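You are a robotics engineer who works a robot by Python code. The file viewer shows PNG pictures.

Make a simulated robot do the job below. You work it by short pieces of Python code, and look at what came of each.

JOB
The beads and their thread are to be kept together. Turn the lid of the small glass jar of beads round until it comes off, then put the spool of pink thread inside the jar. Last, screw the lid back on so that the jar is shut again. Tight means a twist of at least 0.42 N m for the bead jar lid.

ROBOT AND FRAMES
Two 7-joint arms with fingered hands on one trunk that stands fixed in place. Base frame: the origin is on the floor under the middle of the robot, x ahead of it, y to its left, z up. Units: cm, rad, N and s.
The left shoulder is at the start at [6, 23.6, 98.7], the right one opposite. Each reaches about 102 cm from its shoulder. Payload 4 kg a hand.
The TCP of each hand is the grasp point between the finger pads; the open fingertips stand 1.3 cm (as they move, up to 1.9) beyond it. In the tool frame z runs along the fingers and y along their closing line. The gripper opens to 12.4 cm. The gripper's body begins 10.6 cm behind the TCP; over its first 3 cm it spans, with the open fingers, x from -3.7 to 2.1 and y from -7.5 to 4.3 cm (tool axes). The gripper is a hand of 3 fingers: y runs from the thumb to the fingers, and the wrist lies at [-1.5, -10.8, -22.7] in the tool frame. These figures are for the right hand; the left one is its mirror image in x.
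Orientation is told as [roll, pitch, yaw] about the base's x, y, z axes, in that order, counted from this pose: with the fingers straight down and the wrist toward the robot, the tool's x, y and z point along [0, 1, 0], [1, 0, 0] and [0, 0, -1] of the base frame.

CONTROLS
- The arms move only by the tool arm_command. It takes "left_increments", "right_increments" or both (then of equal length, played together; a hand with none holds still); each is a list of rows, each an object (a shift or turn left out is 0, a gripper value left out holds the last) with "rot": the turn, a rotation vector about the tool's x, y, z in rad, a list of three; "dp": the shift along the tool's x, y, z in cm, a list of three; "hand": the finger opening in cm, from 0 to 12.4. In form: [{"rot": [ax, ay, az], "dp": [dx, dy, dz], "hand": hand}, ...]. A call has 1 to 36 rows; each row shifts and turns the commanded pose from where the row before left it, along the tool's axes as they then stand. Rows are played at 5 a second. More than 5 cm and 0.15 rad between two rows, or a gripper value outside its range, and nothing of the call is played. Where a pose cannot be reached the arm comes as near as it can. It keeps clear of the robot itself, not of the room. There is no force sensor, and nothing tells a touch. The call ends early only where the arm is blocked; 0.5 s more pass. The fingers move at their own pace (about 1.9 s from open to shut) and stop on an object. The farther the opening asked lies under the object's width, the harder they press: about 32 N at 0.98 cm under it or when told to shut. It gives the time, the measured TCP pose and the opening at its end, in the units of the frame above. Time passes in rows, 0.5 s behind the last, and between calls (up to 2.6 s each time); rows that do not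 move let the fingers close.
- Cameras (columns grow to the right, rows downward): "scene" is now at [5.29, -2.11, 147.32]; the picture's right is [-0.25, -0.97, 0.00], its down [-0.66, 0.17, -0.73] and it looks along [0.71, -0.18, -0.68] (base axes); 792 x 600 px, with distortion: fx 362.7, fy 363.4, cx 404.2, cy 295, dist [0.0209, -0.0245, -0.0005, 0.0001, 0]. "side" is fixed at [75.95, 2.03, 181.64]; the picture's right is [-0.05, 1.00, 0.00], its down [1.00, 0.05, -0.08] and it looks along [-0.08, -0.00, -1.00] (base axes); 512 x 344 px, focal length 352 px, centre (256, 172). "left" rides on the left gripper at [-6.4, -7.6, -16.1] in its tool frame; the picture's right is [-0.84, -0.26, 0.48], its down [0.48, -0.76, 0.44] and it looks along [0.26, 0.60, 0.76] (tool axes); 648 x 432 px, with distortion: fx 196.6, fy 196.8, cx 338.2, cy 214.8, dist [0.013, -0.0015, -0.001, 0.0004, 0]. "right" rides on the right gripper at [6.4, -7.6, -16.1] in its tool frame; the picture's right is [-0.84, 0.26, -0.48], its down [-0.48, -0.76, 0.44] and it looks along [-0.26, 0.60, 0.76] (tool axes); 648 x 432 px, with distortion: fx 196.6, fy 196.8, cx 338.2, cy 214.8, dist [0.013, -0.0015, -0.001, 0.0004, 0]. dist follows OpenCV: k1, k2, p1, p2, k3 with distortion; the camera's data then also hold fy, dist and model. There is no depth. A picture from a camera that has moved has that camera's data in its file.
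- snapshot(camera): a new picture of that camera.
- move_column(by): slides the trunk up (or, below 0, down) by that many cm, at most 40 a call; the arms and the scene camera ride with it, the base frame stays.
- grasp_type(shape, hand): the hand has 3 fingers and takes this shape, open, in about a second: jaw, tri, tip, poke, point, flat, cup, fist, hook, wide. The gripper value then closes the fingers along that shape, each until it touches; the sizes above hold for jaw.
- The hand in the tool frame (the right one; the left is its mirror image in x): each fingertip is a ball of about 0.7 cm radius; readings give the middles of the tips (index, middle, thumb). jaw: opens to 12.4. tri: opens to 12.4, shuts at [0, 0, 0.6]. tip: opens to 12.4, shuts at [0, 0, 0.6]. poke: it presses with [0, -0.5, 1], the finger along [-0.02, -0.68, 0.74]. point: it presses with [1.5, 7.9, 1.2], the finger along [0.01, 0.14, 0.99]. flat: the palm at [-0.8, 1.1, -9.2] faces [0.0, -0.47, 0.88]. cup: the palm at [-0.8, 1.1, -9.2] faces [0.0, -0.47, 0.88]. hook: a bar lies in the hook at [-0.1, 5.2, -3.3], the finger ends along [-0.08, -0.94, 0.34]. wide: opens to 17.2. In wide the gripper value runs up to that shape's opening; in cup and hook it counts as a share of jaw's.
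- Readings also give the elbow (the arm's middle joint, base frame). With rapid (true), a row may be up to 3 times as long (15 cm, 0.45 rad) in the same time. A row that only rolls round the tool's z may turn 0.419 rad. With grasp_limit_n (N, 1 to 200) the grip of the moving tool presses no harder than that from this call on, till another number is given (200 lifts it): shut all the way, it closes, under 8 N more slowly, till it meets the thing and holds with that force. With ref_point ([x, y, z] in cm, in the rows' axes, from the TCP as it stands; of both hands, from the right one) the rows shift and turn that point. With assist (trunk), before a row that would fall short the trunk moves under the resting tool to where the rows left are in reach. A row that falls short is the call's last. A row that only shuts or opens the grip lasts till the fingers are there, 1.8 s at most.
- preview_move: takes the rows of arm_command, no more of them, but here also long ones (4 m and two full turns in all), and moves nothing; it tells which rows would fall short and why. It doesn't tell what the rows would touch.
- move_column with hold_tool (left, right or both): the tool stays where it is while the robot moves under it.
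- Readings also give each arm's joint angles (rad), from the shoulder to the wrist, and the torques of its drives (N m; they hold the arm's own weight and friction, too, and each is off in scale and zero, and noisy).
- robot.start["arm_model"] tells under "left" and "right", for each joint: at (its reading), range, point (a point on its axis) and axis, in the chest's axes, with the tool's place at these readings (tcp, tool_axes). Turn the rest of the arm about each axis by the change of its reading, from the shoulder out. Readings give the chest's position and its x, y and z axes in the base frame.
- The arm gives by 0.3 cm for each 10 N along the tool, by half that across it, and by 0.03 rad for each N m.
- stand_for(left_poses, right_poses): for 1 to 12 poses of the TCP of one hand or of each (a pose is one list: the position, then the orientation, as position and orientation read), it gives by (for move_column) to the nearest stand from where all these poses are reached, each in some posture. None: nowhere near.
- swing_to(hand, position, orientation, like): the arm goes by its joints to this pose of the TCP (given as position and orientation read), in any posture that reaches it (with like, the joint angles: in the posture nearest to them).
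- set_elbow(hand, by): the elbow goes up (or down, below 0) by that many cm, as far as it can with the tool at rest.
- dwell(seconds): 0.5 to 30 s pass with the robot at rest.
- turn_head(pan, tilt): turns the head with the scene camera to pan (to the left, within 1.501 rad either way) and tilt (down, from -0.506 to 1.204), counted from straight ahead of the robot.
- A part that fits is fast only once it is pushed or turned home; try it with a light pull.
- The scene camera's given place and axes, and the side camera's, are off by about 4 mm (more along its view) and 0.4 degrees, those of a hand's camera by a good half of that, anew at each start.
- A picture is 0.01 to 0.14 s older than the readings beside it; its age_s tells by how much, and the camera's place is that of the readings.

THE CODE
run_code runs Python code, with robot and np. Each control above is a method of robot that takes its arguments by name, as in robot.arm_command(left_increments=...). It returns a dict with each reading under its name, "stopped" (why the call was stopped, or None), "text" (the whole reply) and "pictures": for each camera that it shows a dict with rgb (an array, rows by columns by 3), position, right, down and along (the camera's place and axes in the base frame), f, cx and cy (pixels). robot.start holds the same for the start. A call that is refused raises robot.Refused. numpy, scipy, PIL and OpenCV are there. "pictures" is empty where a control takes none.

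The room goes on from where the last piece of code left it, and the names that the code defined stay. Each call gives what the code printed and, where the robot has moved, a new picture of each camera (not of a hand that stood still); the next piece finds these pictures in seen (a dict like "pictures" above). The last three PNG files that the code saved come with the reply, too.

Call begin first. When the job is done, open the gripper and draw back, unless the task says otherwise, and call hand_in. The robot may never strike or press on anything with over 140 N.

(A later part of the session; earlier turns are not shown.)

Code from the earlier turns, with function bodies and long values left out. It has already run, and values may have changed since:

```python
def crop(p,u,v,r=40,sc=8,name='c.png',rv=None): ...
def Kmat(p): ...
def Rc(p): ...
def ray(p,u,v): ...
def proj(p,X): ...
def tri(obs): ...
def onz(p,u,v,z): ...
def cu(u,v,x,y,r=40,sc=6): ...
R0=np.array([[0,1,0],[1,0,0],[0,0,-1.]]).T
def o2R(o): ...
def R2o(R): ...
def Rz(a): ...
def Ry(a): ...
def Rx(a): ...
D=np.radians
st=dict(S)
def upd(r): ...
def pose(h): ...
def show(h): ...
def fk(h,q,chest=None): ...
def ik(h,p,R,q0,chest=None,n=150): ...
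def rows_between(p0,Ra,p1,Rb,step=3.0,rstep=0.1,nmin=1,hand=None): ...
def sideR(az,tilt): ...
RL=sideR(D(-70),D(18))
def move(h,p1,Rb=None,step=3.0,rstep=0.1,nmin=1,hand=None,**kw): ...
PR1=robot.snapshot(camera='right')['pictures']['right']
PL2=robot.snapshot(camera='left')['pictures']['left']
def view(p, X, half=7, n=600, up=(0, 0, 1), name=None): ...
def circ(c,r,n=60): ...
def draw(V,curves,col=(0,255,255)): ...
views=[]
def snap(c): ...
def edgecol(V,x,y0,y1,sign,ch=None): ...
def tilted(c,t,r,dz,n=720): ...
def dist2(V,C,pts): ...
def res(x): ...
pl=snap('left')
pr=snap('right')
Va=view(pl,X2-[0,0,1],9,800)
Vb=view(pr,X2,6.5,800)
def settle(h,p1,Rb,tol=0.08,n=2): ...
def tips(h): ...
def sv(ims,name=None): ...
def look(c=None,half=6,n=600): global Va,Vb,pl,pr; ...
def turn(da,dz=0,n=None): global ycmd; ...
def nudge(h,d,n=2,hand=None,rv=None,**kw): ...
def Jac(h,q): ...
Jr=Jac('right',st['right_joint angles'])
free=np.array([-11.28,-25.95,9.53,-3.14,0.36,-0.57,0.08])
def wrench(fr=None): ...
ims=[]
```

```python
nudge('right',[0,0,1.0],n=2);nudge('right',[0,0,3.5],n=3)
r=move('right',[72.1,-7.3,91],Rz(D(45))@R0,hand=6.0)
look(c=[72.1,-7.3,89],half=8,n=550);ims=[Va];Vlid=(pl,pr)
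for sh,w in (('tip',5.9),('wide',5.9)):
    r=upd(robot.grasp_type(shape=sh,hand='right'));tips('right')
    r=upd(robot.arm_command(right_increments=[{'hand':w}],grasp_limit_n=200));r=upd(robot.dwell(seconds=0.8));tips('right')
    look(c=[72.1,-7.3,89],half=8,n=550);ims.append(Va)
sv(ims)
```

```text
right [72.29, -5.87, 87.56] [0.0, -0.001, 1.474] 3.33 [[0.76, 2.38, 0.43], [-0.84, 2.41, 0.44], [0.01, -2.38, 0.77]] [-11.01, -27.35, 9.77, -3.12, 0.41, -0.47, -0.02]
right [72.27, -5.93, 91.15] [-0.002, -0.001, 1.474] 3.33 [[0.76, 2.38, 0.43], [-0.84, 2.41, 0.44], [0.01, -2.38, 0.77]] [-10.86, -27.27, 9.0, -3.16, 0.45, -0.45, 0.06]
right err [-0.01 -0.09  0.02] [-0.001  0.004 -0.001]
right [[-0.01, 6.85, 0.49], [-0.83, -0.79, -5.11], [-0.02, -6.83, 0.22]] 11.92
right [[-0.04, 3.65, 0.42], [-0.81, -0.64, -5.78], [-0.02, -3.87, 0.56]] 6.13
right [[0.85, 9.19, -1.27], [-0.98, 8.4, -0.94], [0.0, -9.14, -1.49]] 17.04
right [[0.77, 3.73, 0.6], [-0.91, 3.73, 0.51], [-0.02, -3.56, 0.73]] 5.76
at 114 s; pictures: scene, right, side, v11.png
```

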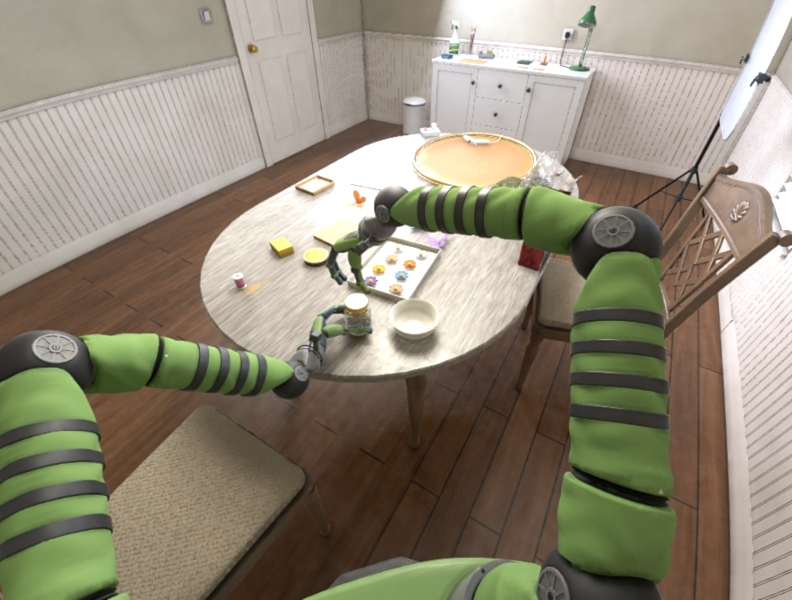

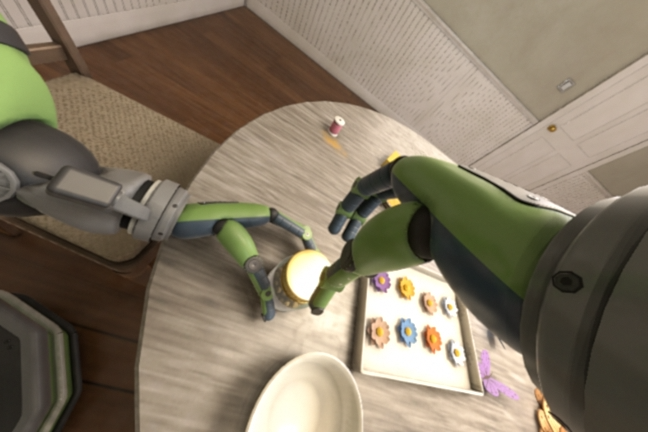

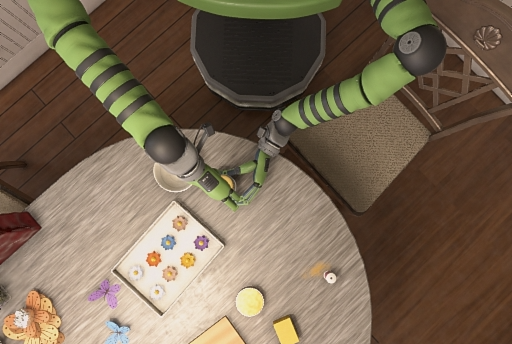

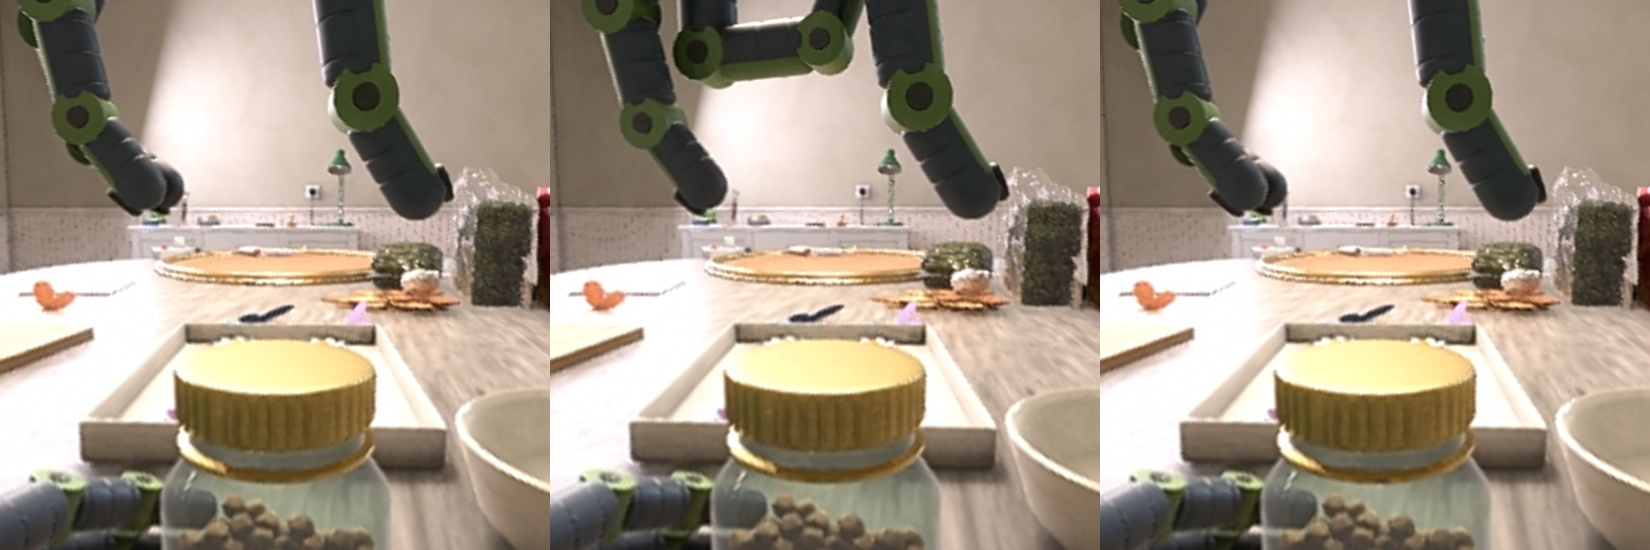

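```python
r=upd(robot.grasp_type(shape='jaw',hand='right'))
PHI=D(20);YW=D(54)
RT=Rz(YW)@Ry(-PHI)@R0
hdir=np.array([np.cos(YW),np.sin(YW),0])
r=move('right',np.array([72.1,-7.25,89.5])-0.5*hdir,RT,hand=7.0,nmin=8);r=upd(robot.dwell(seconds=0.8));tips('right');show('right')
look(c=[72.1,-7.25,88],half=7,n=800)
p,R=pose('right');T=[p+R@np.array(t) for t in st['right_fingertips']];print(np.round(T,2))
Jn=np.array([72.05,-7.2,85.25])
sv([draw(Va,[circ(Jn,2.93),np.array(T)]),draw(Vb,[circ(Jn,2.93),np.array(T)])])
```

```text
right err [0.08 0.09 0.04] [-0.003  0.001 -0.005]
right [[0.86, 4.22, 0.53], [-0.89, 4.19, 0.38], [0.04, -4.28, 0.61]] 7.02
right t 118.0 [71.86, -7.57, 89.52] [0.001, -0.346, 0.938] w 7.02 q [0.625, 0.911, 1.056, 1.689, -0.848, 0.363, -0.361] tau [-9.18, -23.43, 10.51, -3.93, 0.02, -1.09, 0.1] elb [34.47, -46.74, 114.42]
[[ 73.62  -3.72  90.45]
 [ 74.98  -4.81  90.58]
 [ 69.57 -10.63  87.49]]
at 118 s; pictures: scene, right, side, v12.png
```

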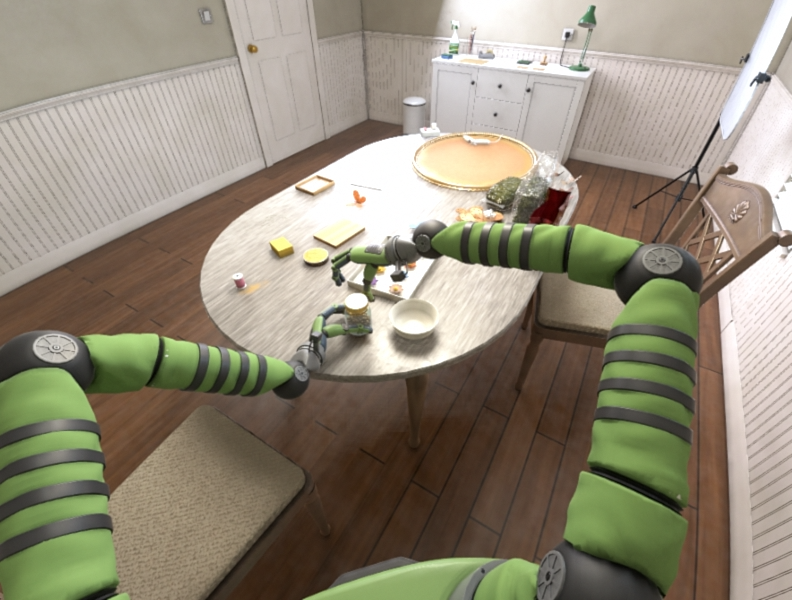

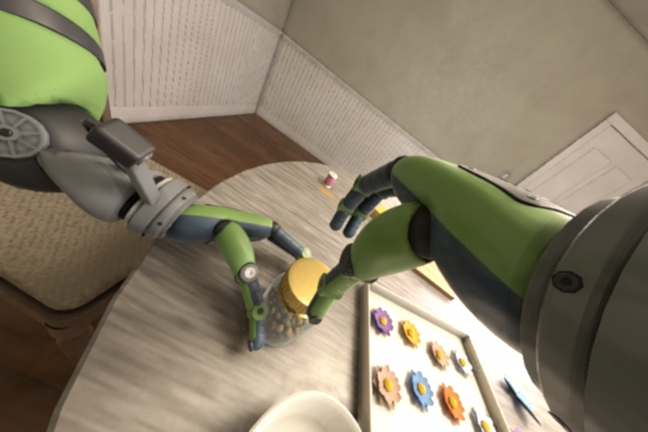

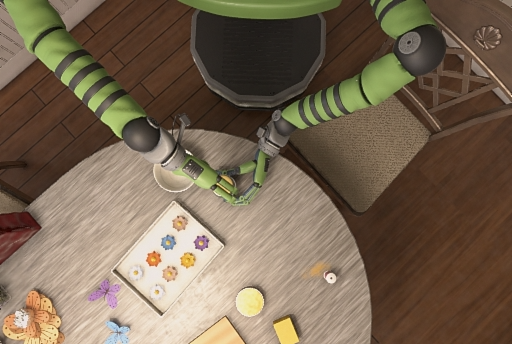

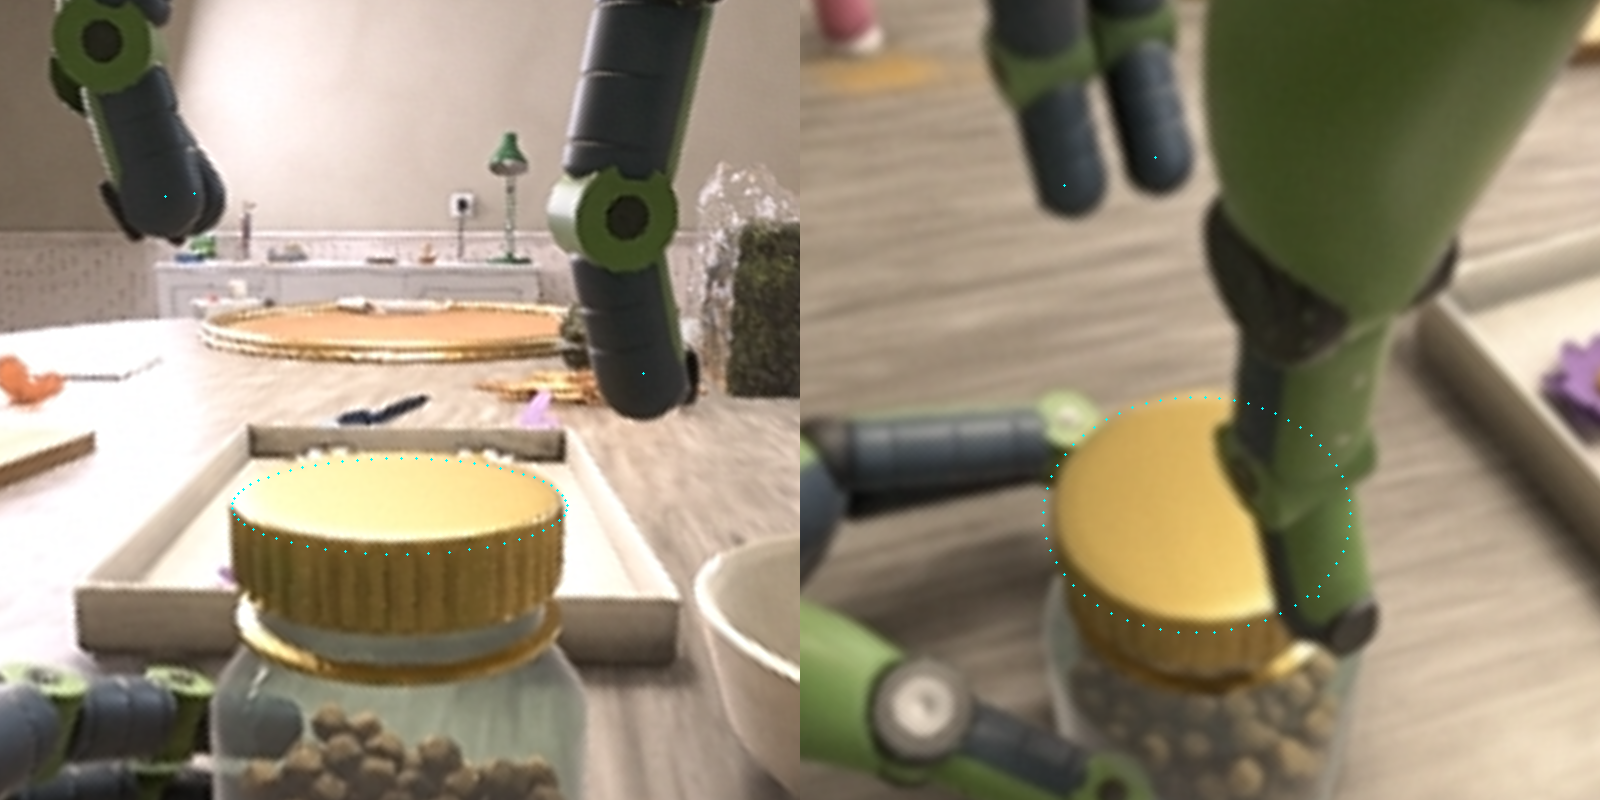

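```python
Jn=np.array([72.08,-7.22,85.33])
PG=np.array([Jn[0],Jn[1],83.8])-0.7*hdir
r=move('right',PG+[0,0,5.5],RT,hand=8.6,nmin=4)
r=move('right',PG,RT,step=1.0);settle('right',PG,RT);show('right')
r=upd(robot.arm_command(right_increments=[{'hand':7.6},{}]));tips('right')
look(c=[72.1,-7.25,85],half=6,n=700);sv([Va,Vb])
```

```text
right err [ 0.06  0.01 -0.14] [0.008 0.    0.005]
right err [-0.12 -0.01 -0.01] [-0.003 -0.002 -0.005]
right err [ 0.1  -0.05 -0.03] [-0.    -0.002  0.004]
right err [0.03 0.02 0.05] [-0.001 -0.001 -0.003]
right t 122.4 [71.7, -7.77, 83.85] [-0.002, -0.349, 0.94] w 8.51 q [0.627, 0.965, 0.976, 1.721, -0.887, 0.265, -0.384] tau [-9.44, -23.4, 10.45, -3.0, -0.02, -1.04, 0.0] elb [35.47, -46.84, 112.25]
right [[0.78, 4.34, 0.45], [-0.87, 4.5, 0.43], [0.05, -4.54, 0.5]] 7.4
at 123 s; pictures: scene, right, side, v13.png
```

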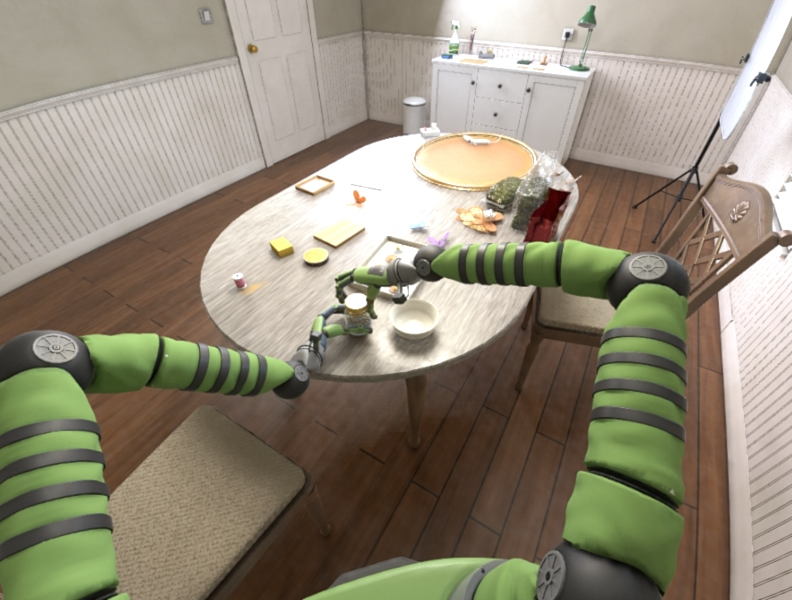

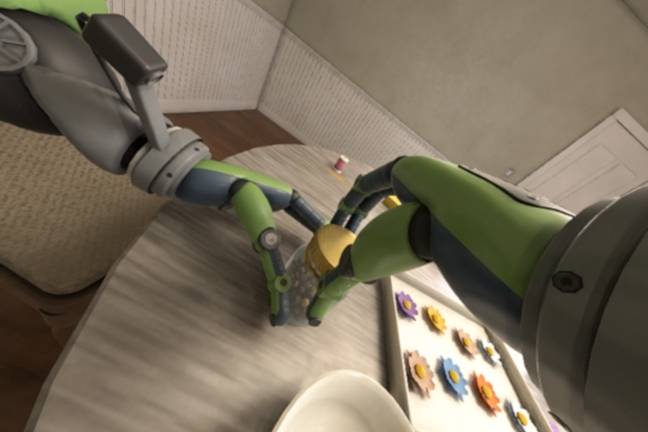

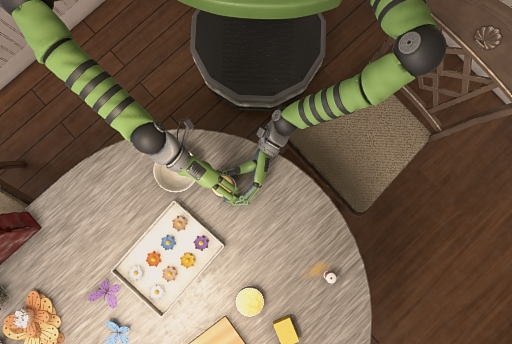

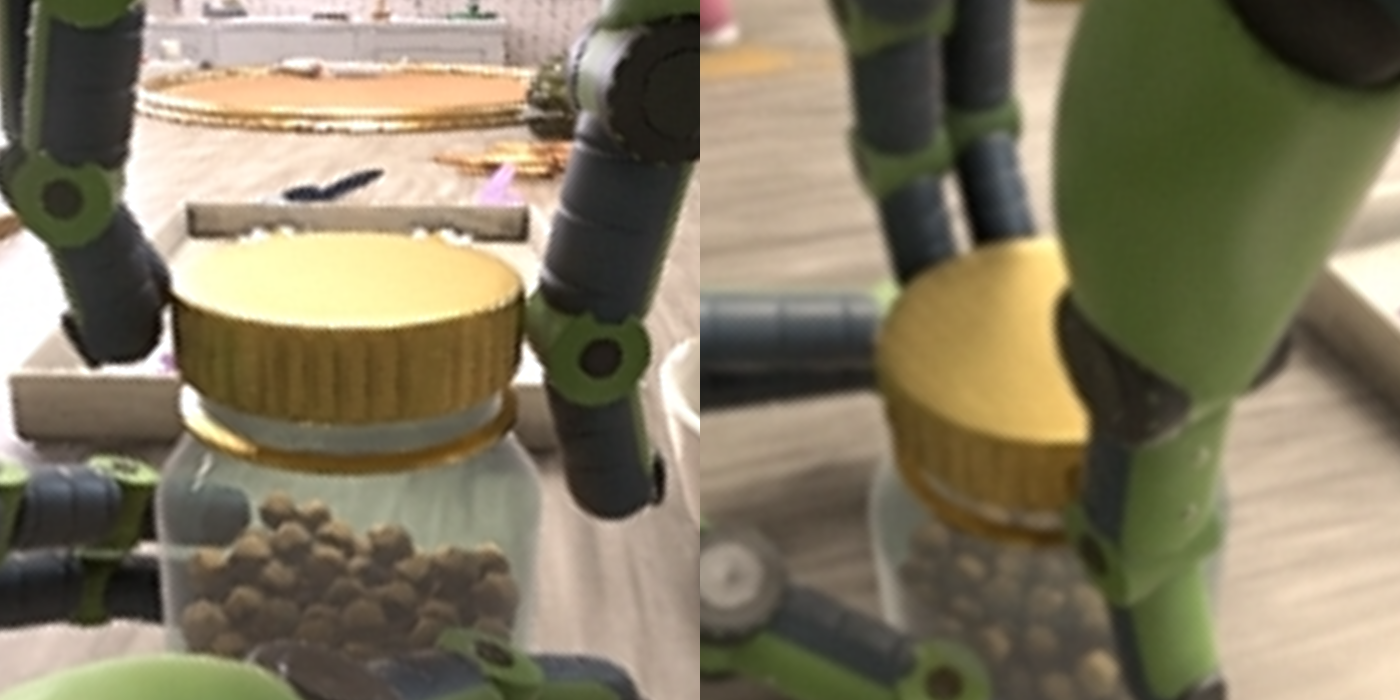

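```python
nudge('right',[0,0,-0.15],n=1)
r=upd(robot.arm_command(right_increments=[{'hand':6.9},{},{}],grasp_limit_n=12));tips('right')
look(c=[72.1,-7.25,85],half=6,n=600);ims=[Va]
r=upd(robot.arm_command(right_increments=[{'hand':6.3},{},{},{}]));tips('right');show('right');show('left')
look(c=[72.1,-7.25,85],half=6,n=600);sv(ims+[Va,Vb])
```

```text
right [71.52, -7.78, 83.82] [0.002, -0.348, 0.938] 7.49 [[0.74, 4.47, 0.46], [-0.87, 4.5, 0.43], [0.05, -4.54, 0.5]] [-8.91, -23.05, 10.03, -2.93, -0.09, -1.21, -0.02]
right [[0.77, 4.16, 0.43], [-0.9, 4.21, 0.42], [0.02, -4.36, 0.59]] 6.97
right [[0.85, 3.85, 0.48], [-0.98, 4.07, 0.48], [0.08, -4.06, 0.7]] 6.41
right t 126.4 [71.52, -7.77, 83.84] [0.0, -0.348, 0.938] w 6.41 q [0.627, 0.963, 0.972, 1.723, -0.887, 0.262, -0.382] tau [-8.6, -23.01, 9.86, -2.81, -0.01, -0.98, 0.0] elb [35.46, -46.91, 112.32]
left t 126.4 [71.18, -7.53, 78.75] [-1.246, -0.023, 0.356] w 8.6 q [0.234, 1.119, 0.497, 1.901, -0.243, -0.85, 0.6] tau [-7.39, -20.73, 6.94, -2.4, -0.54, -0.35, -0.21] elb [42.8, 35.08, 109.75]
at 126 s; pictures: scene, right, side, v14.png
```

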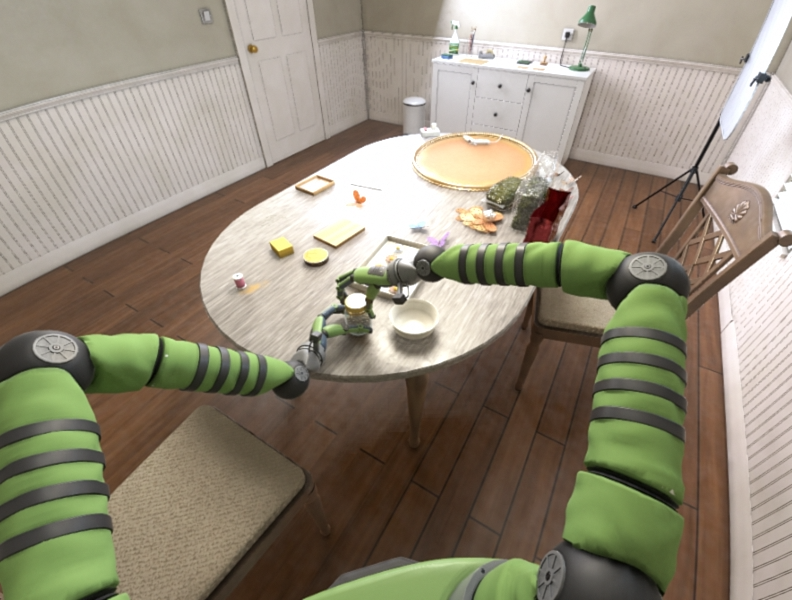

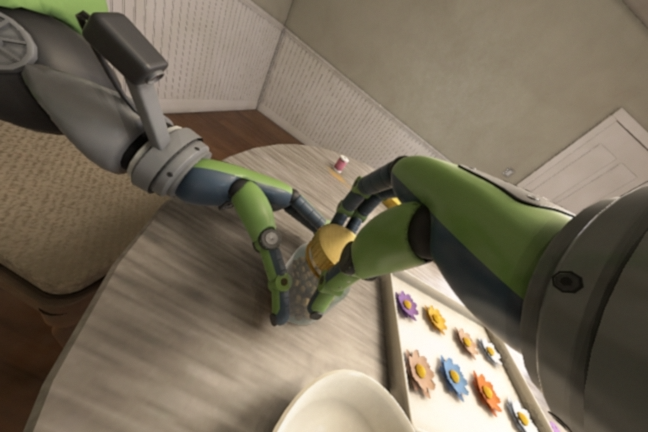

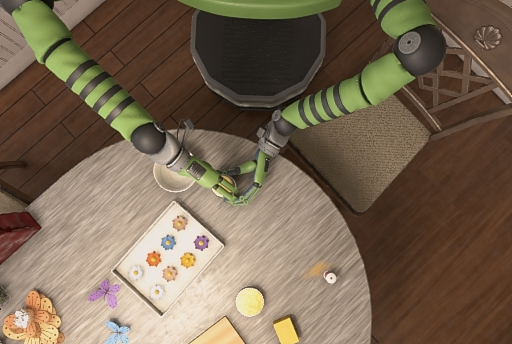

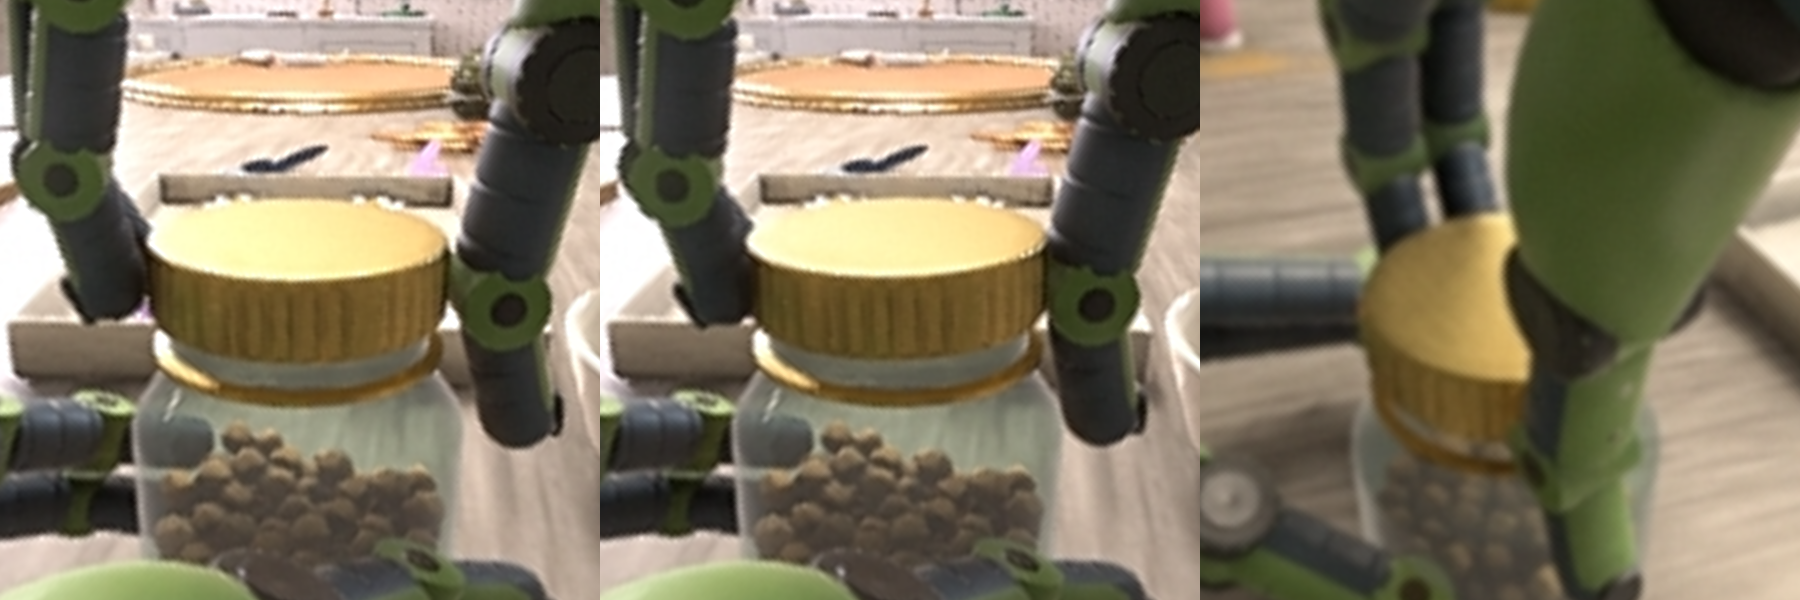

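```python
r=upd(robot.arm_command(right_increments=[{'hand':5.7},{},{},{}],grasp_limit_n=12));tips('right');show('right')
look(c=[72.1,-7.25,85],half=6,n=550);ims=[Va];GRIP0=(pose('right'),pl,pr,pose('left'))
nudge('right',[0,0,0.4],n=3);look(c=[72.1,-7.25,85],half=6,n=550);ims.append(Va);ims.append(Vb)
sv(ims)
```

```text
right [[0.85, 3.85, 0.48], [-0.98, 4.07, 0.48], [-0.02, -3.77, 0.72]] 6.31
right t 127.4 [71.5, -7.8, 83.82] [0.002, -0.348, 0.938] w 6.31 q [0.627, 0.963, 0.97, 1.724, -0.887, 0.262, -0.382] tau [-9.34, -23.56, 9.97, -3.22, -0.04, -1.08, 0.04] elb [35.46, -46.91, 112.32]
right [71.59, -7.82, 84.06] [-0.003, -0.349, 0.938] 6.31 [[0.85, 3.85, 0.48], [-0.98, 4.07, 0.48], [0.0, -3.7, 0.7]] [-9.52, -23.98, 10.56, -3.62, 0.07, -1.04, 0.08]
at 128 s; pictures: scene, right, side, v15.png
```

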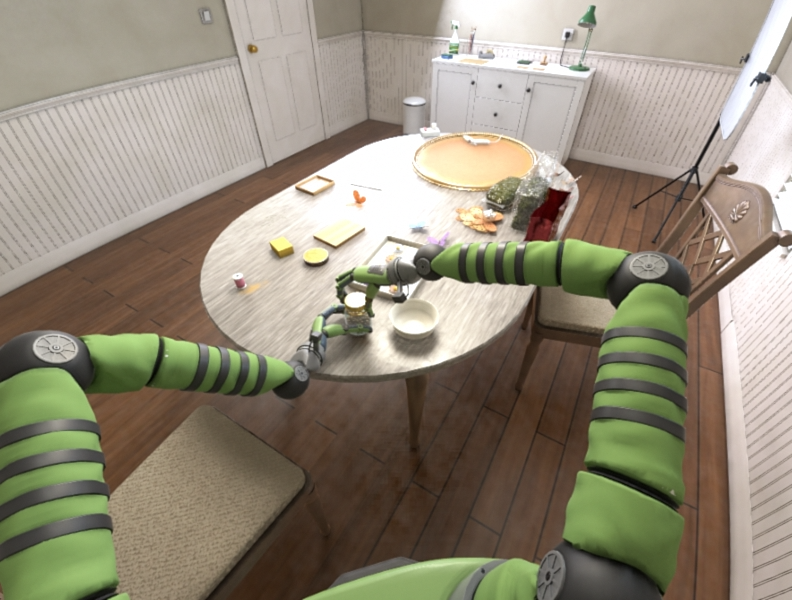

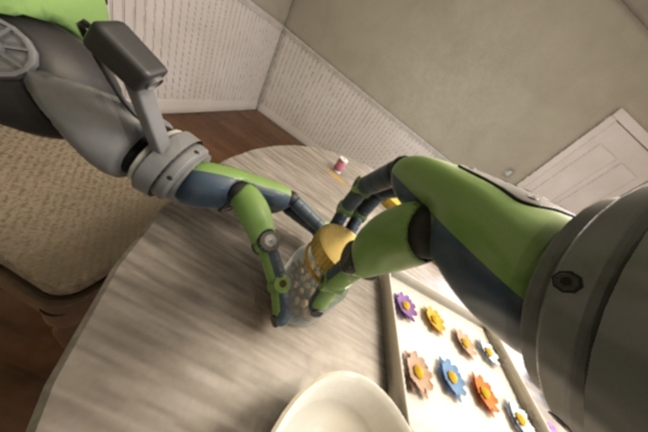

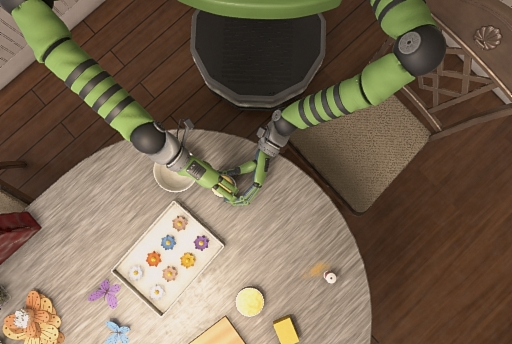

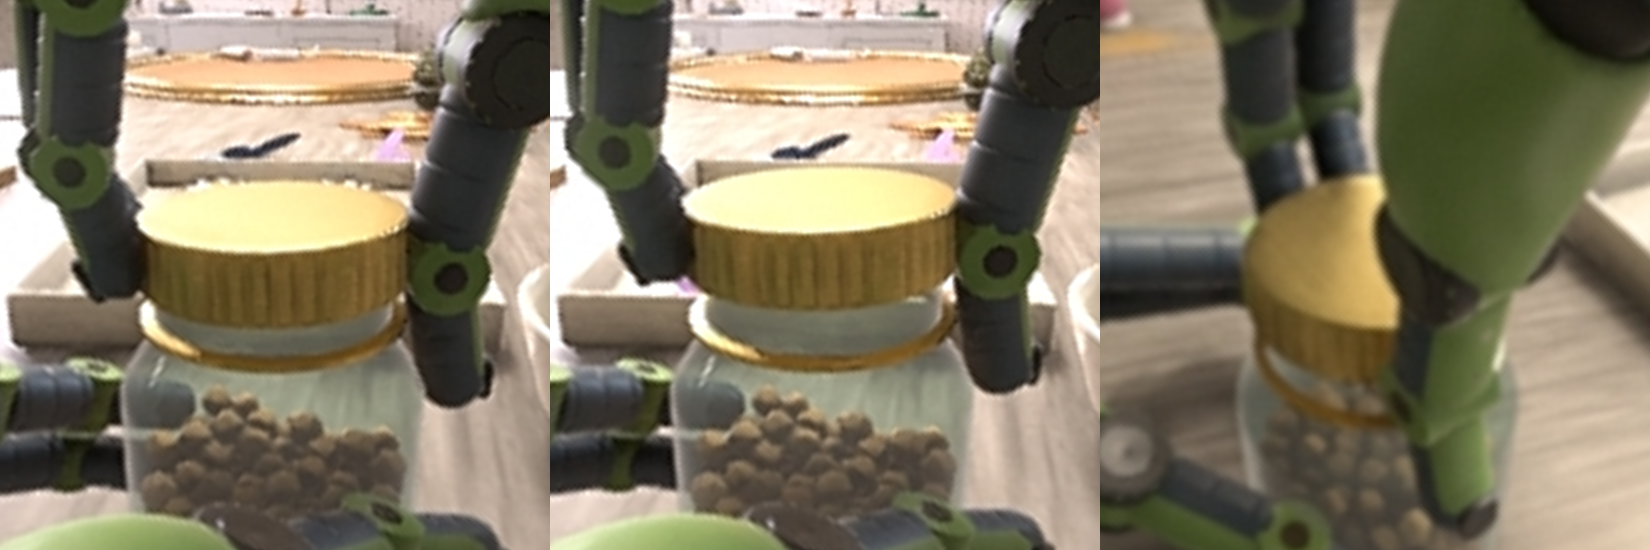

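```python
ims=[]
nudge('right',[0,0,0.6],n=3);look(c=[72.1,-7.25,85],half=6,n=550);ims.append(Va)
nudge('right',[0,0,1.0],n=4);look(c=[72.1,-7.25,85],half=6,n=550);ims.append(Va)
r=upd(robot.dwell(seconds=5));tips('right');look(c=[72.1,-7.25,85],half=6,n=550);ims.append(Va)
sv(ims)
```

```text
right [71.64, -7.76, 84.67] [0.0, -0.35, 0.937] 6.31 [[0.85, 3.85, 0.48], [-0.98, 4.07, 0.48], [0.0, -3.7, 0.7]] [-9.13, -23.87, 10.5, -3.71, 0.08, -0.99, 0.04]
right [71.49, -7.75, 85.64] [-0.001, -0.347, 0.939] 6.4 [[0.85, 3.85, 0.48], [-0.86, 3.88, 0.43], [0.11, -3.73, 0.79]] [-8.86, -23.98, 10.51, -3.34, 0.08, -1.0, 0.06]
right [[0.85, 3.85, 0.48], [-0.92, 4.0, 0.57], [-0.02, -3.81, 0.7]] 6.16
at 136 s; pictures: scene, right, side, v16.png
```

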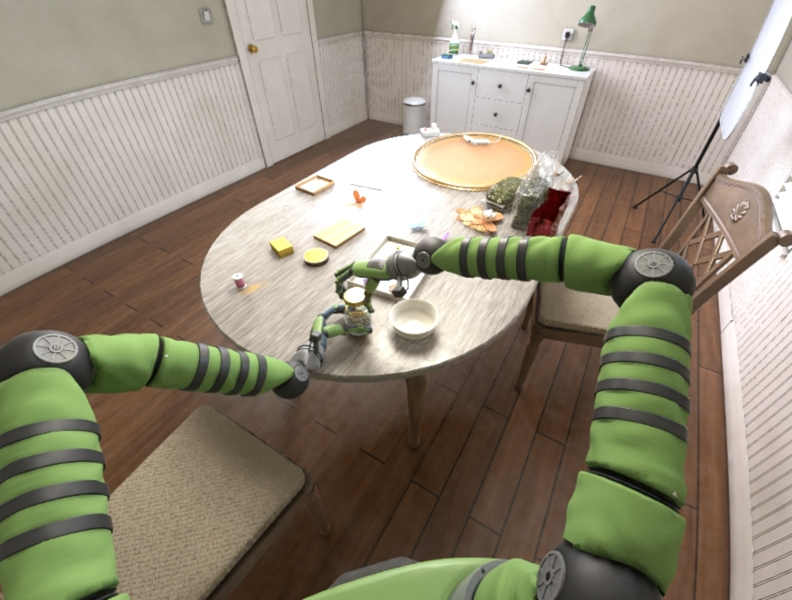

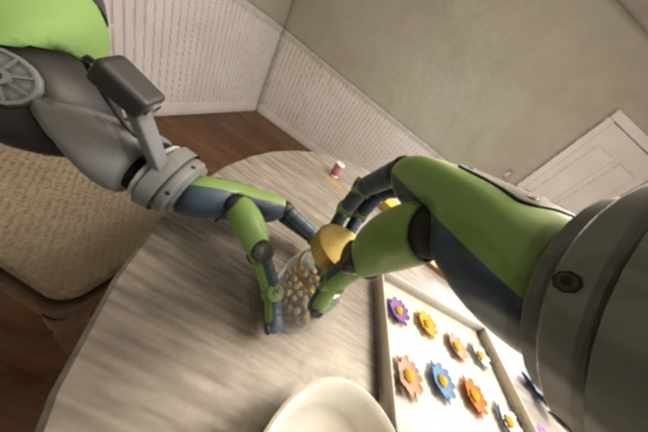

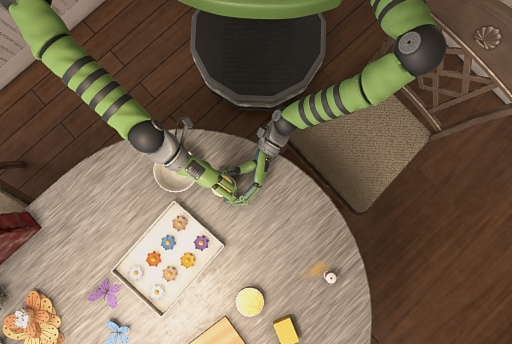

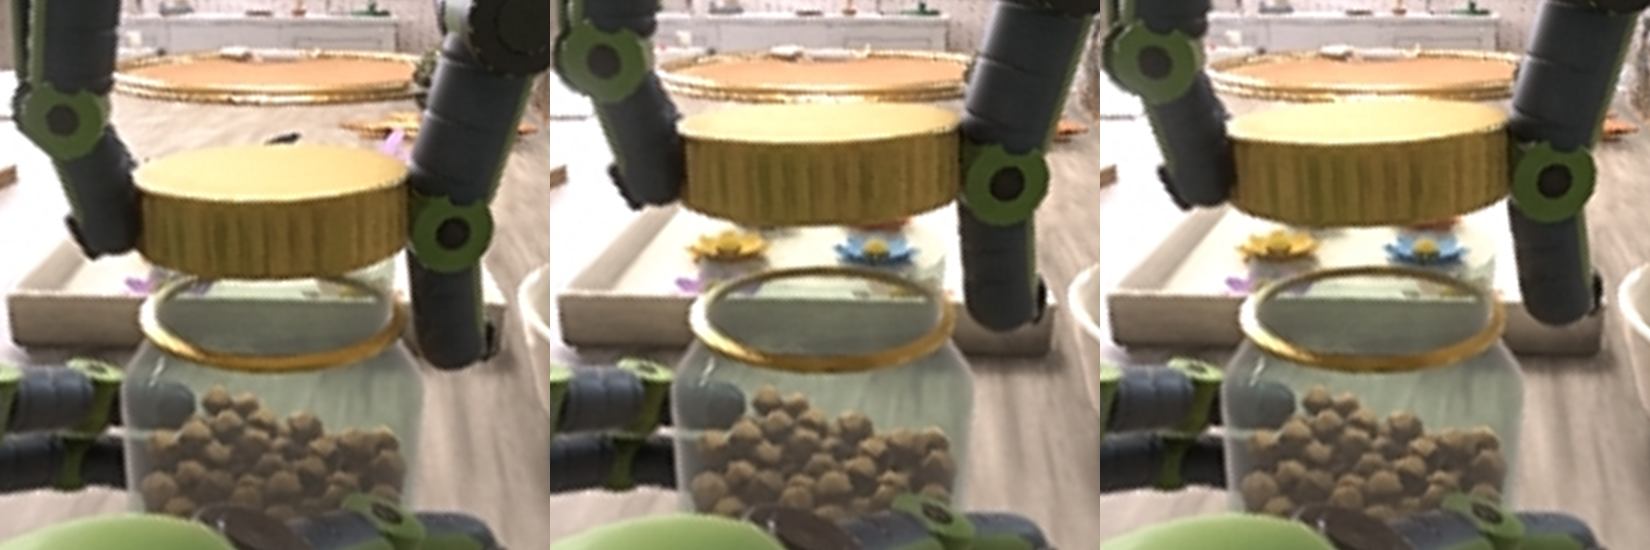

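```python
LIFT1=(pose('right'),pl,pr)
nudge('right',[0,0,4.5],n=5)
r=move('right',[73,-16,92],RT,step=1.5);tips('right')
JX=np.array([72.05,-7.25])
pl=snap('left');pr=snap('right');pd=snap('side');ps=snap('scene')
Va=view(pl,[*JX,81.5],5.5,800);Vb=view(pr,[*JX,81.5],5.5,800)
OPEN0=(pl,pr,ps,pd)
sv([Va,Vb]);sv([view(ps,[*JX,81.5],7,600),view(pd,[*JX,81.5],7,600,up=(1,0,0))])
```

```text
right [71.64, -7.93, 90.26] [0.0, -0.348, 0.939] 6.16 [[0.85, 3.85, 0.48], [-0.92, 4.0, 0.57], [-0.02, -3.81, 0.7]] [-9.51, -23.74, 10.76, -3.99, 0.15, -1.03, 0.01]
right err [-0.07  0.18 -0.03] [-0.001 -0.001  0.003]
right [[0.85, 3.85, 0.48], [-0.92, 4.0, 0.57], [-0.02, -3.81, 0.7]] 6.16
at 139 s; pictures: scene, right, side, v17.png, v18.png
```

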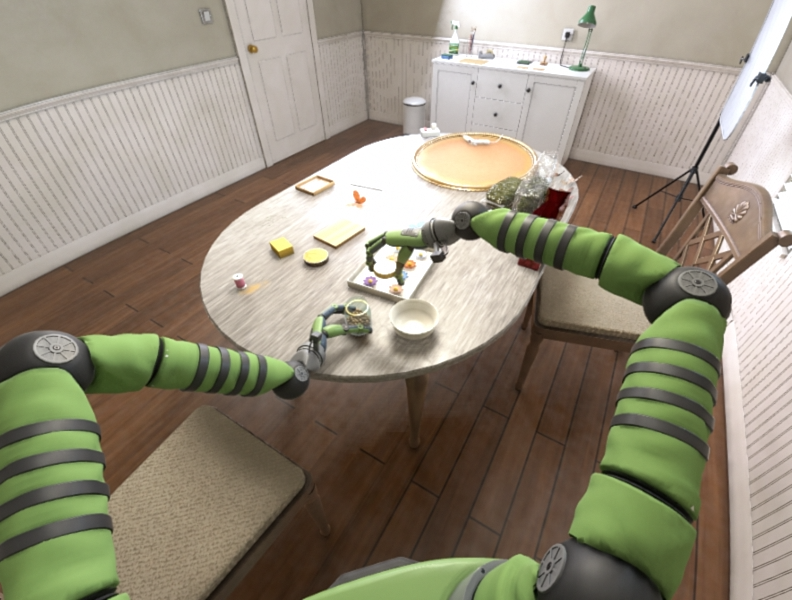

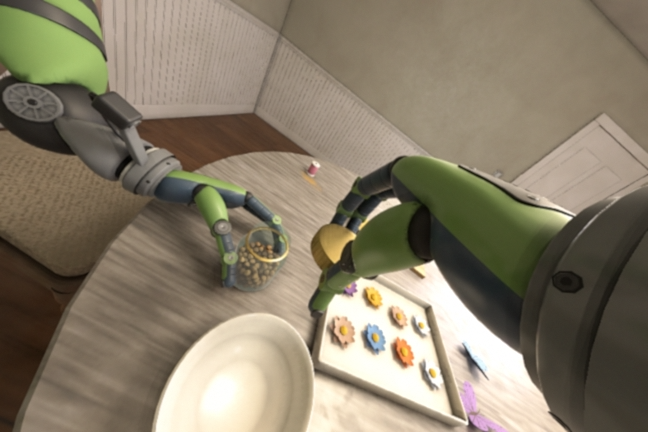

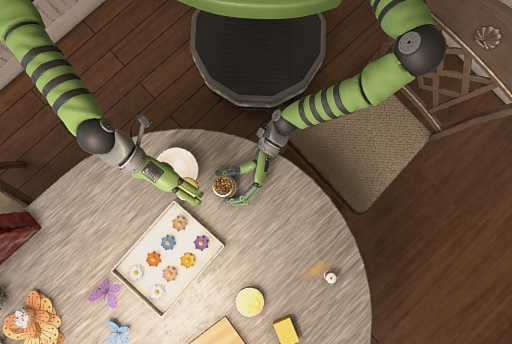

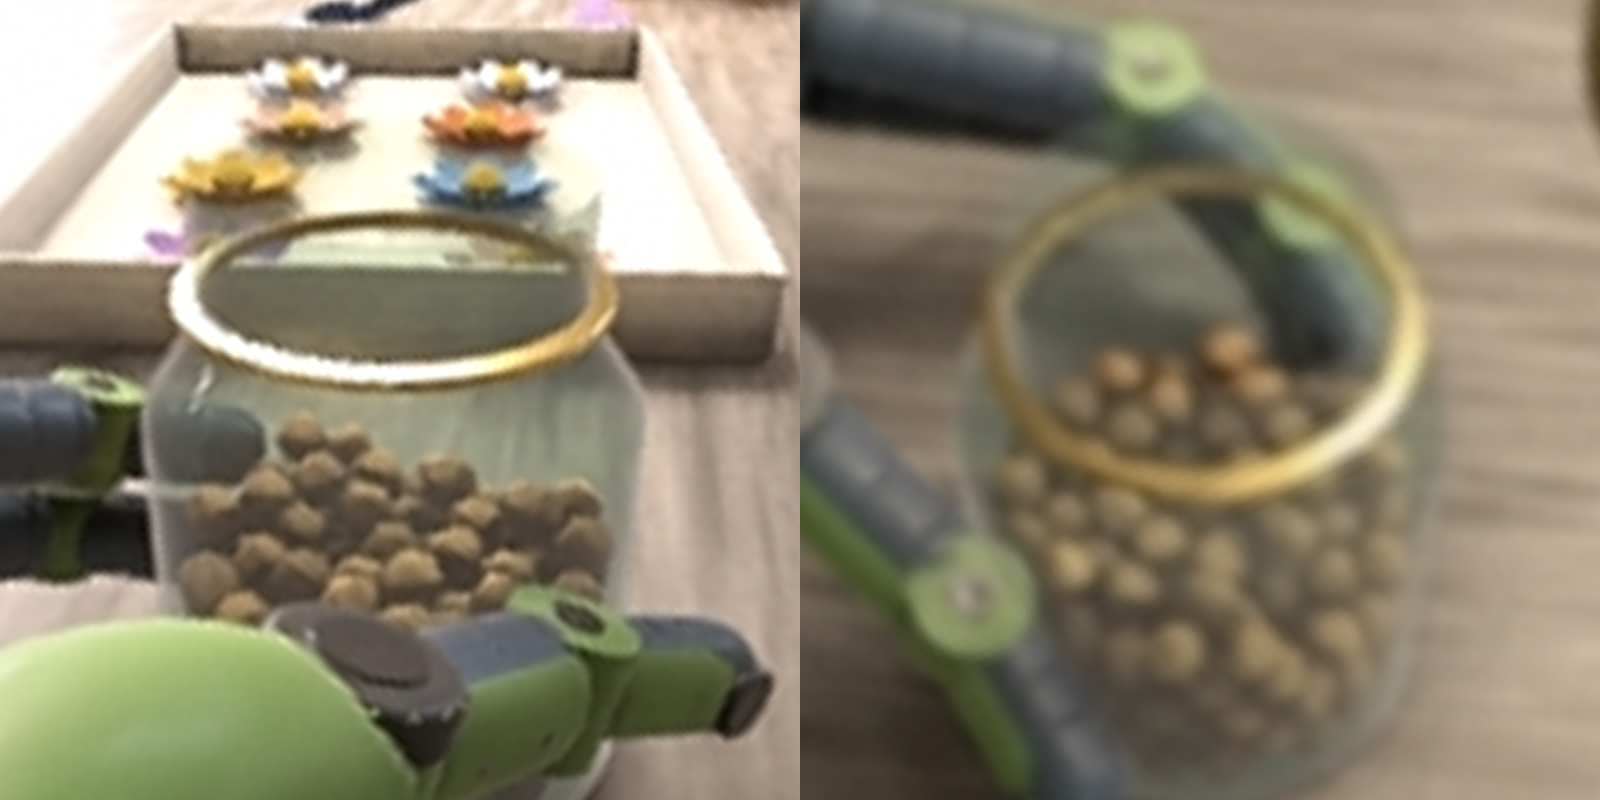

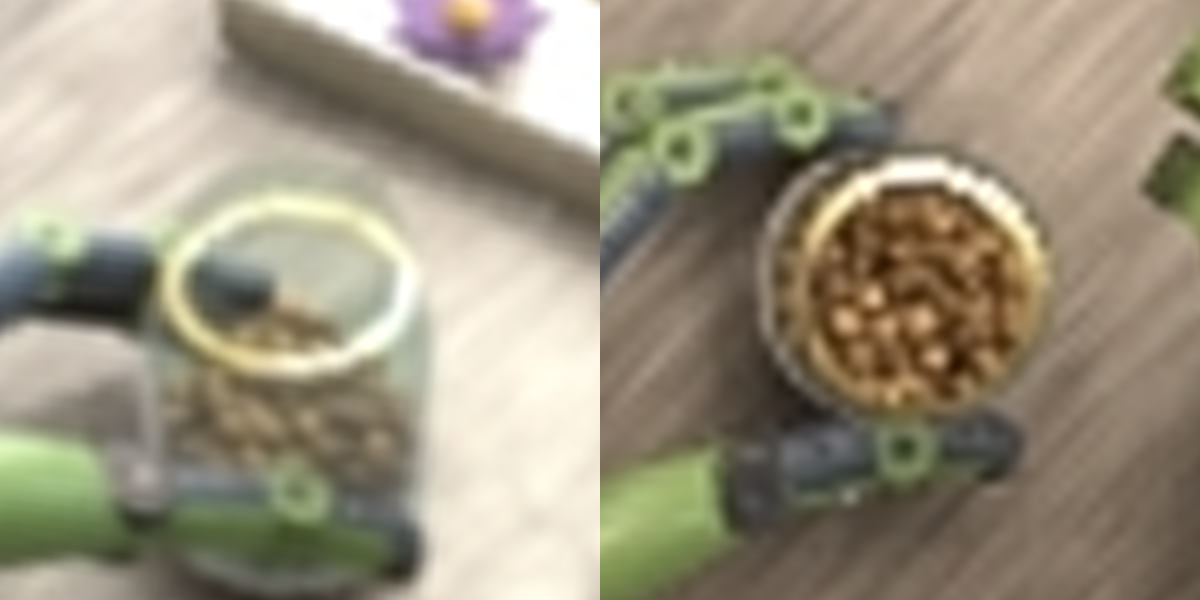

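```python
RC,e=tri([(Va,393,295),(Vb,407,330)]);print('ring',RC,e)
def zat(V,u,v,xy):
    o,d=ray(V,u,v);t=np.dot(np.array(xy)-o[:2],d[:2])/np.dot(d[:2],d[:2]);return (o+t*d).round(2)
print('rim',zat(Va,395,195,RC[:2]),zat(Va,598,195,RC[:2]),'beads',zat(Va,395,530,RC[:2]),zat(Va,210,500,RC[:2]),zat(Va,585,515,RC[:2]))
SP=np.array([96.9,24.5,77.5])
Vs=[view(p,SP,4,450) for p in (PL2,PR1,views[1][0],OPEN0[1])]
sv([draw(V,[circ([96.9,24.5,79.5],1.5,24),circ([96.9,24.5,75.3],1.5,24)]) for V in Vs])
```

```text
ring [72.16819515 -7.27267441 82.97439346] [0.06, 0.06]
rim [72.18 -7.26 84.41] [70.37 -9.08 84.54] beads [72.18 -7.25 79.3 ] [73.34 -4.9  80.09] [70.25 -9.17 79.84]
at 139 s; pictures: v19.png
```

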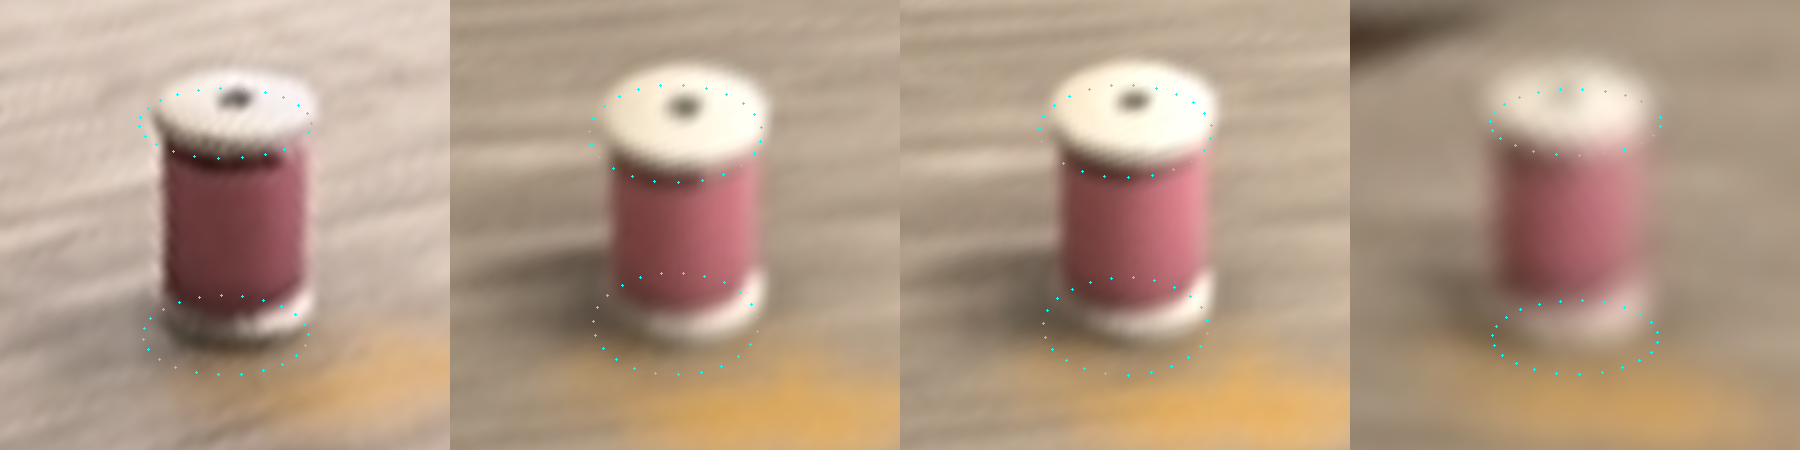

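```python
ST,e=tri([(Vs[0],235,101),(Vs[1],234,109),(Vs[2],234,103),(Vs[3],217,100)]);print('spool top',ST,e)
print('base',zat(Vs[0],238,307,ST[:2]),zat(Vs[2],235,293,ST[:2]))
LG0=pose('left')
r=upd(robot.arm_command(left_increments=[{'hand':8.5},{'hand':11},{}],grasp_limit_n=200));tips('left')
p,R=pose('left')
r=move('left',p-RL[:,2]*8,step=1.5);r=move('left',p-RL[:,2]*11+[0,0,6],step=2);show('left')
r=upd(robot.grasp_type(shape='tip',hand='left'))
r=upd(robot.arm_command(left_increments=[{'hand':2.8}]));r=upd(robot.dwell(seconds=0.6));tips('left')
def effR(al,pitch,b=D(23)):
    E=sideR(al,pitch)   # x down, y=c, z=a
    M=np.array([[1,0,0],[0,np.cos(b),np.sin(b)],[0,-np.sin(b),np.cos(b)]]) # rows: eff axes in tool coords
    return E@M
for al in (-50,-70,-90):
    R=effR(D(al),D(12));
    for P in ([97,24.4,79.2],[72.1,-7.3,86]):
        q,e=ik('left',np.array(P),R,st['left_joint angles']);print(al,q.round(2),round(e,4),fk('left',q)[2][[3,5]].round(1).tolist())
pr=snap('right');Vb=view(pr,[*JX,81.5],5.5,700);p,R=pose('left');sv([draw(Vb,[circ(RC,2.8)]),view(pr,p,9,700)])
```

```text
spool top [96.73525047 24.27902025 80.09018845] [0.09, 0.1, 0.13, 0.16]
base [96.75 24.23 75.96] [96.8 24.2 76.2]
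left [[-0.85, 6.16, 0.49], [0.86, 6.18, 0.48], [-0.02, -6.3, 0.36]] 10.98
left err [-0.12 -0.05 -0.14] [0. 0. 0.]
left err [-0.02  0.07  0.08] [0. 0. 0.]
left t 144.3 [67.6, 2.4, 88.19] [-1.246, -0.02, 0.356] w 10.98 q [0.429, 0.791, 0.574, 2.136, -0.309, -0.738, 0.712] tau [-6.47, -20.17, 7.74, -3.17, -0.71, -0.77, -0.09] elb [34.98, 42.6, 119.16]
left [[0.1, 2.07, 0.53], [0.87, -0.69, -5.91], [-0.08, -2.33, 0.77]] 3.02
-50 [ 0.35  1.28  0.42  1.19  0.01 -0.84  0.64] 0.0 [[43.6, 37.2, 102.3], [71.9, 25.1, 81.2]]
-50 [-0.07  1.21  0.56  1.88  0.45 -1.67  0.53] 0.0 [[44.3, 22.8, 110.9], [47.0, -6.6, 88.0]]
-70 [ 0.51  1.34  0.61  1.05 -0.7  -0.46  1.  ] 0.0 [[41.7, 41.9, 98.6], [73.7, 33.6, 81.2]]
-70 [ 0.09  1.11  0.53  1.98  0.12 -1.34  0.55] 0.0 [[43.3, 29.7, 112.3], [48.8, 1.9, 88.0]]
-90 [ 0.43  1.48  0.5   0.55 -2.02 -0.59  2.35] 0.0001 [[43.3, 37.6, 94.0], [78.2, 41.0, 81.2]]
-90 [ 0.26  1.07  0.56  1.93 -0.28 -0.93  0.65] 0.0001 [[42.0, 36.0, 111.5], [53.3, 9.3, 88.0]]
at 149 s; pictures: scene, left, side, v20.png
```

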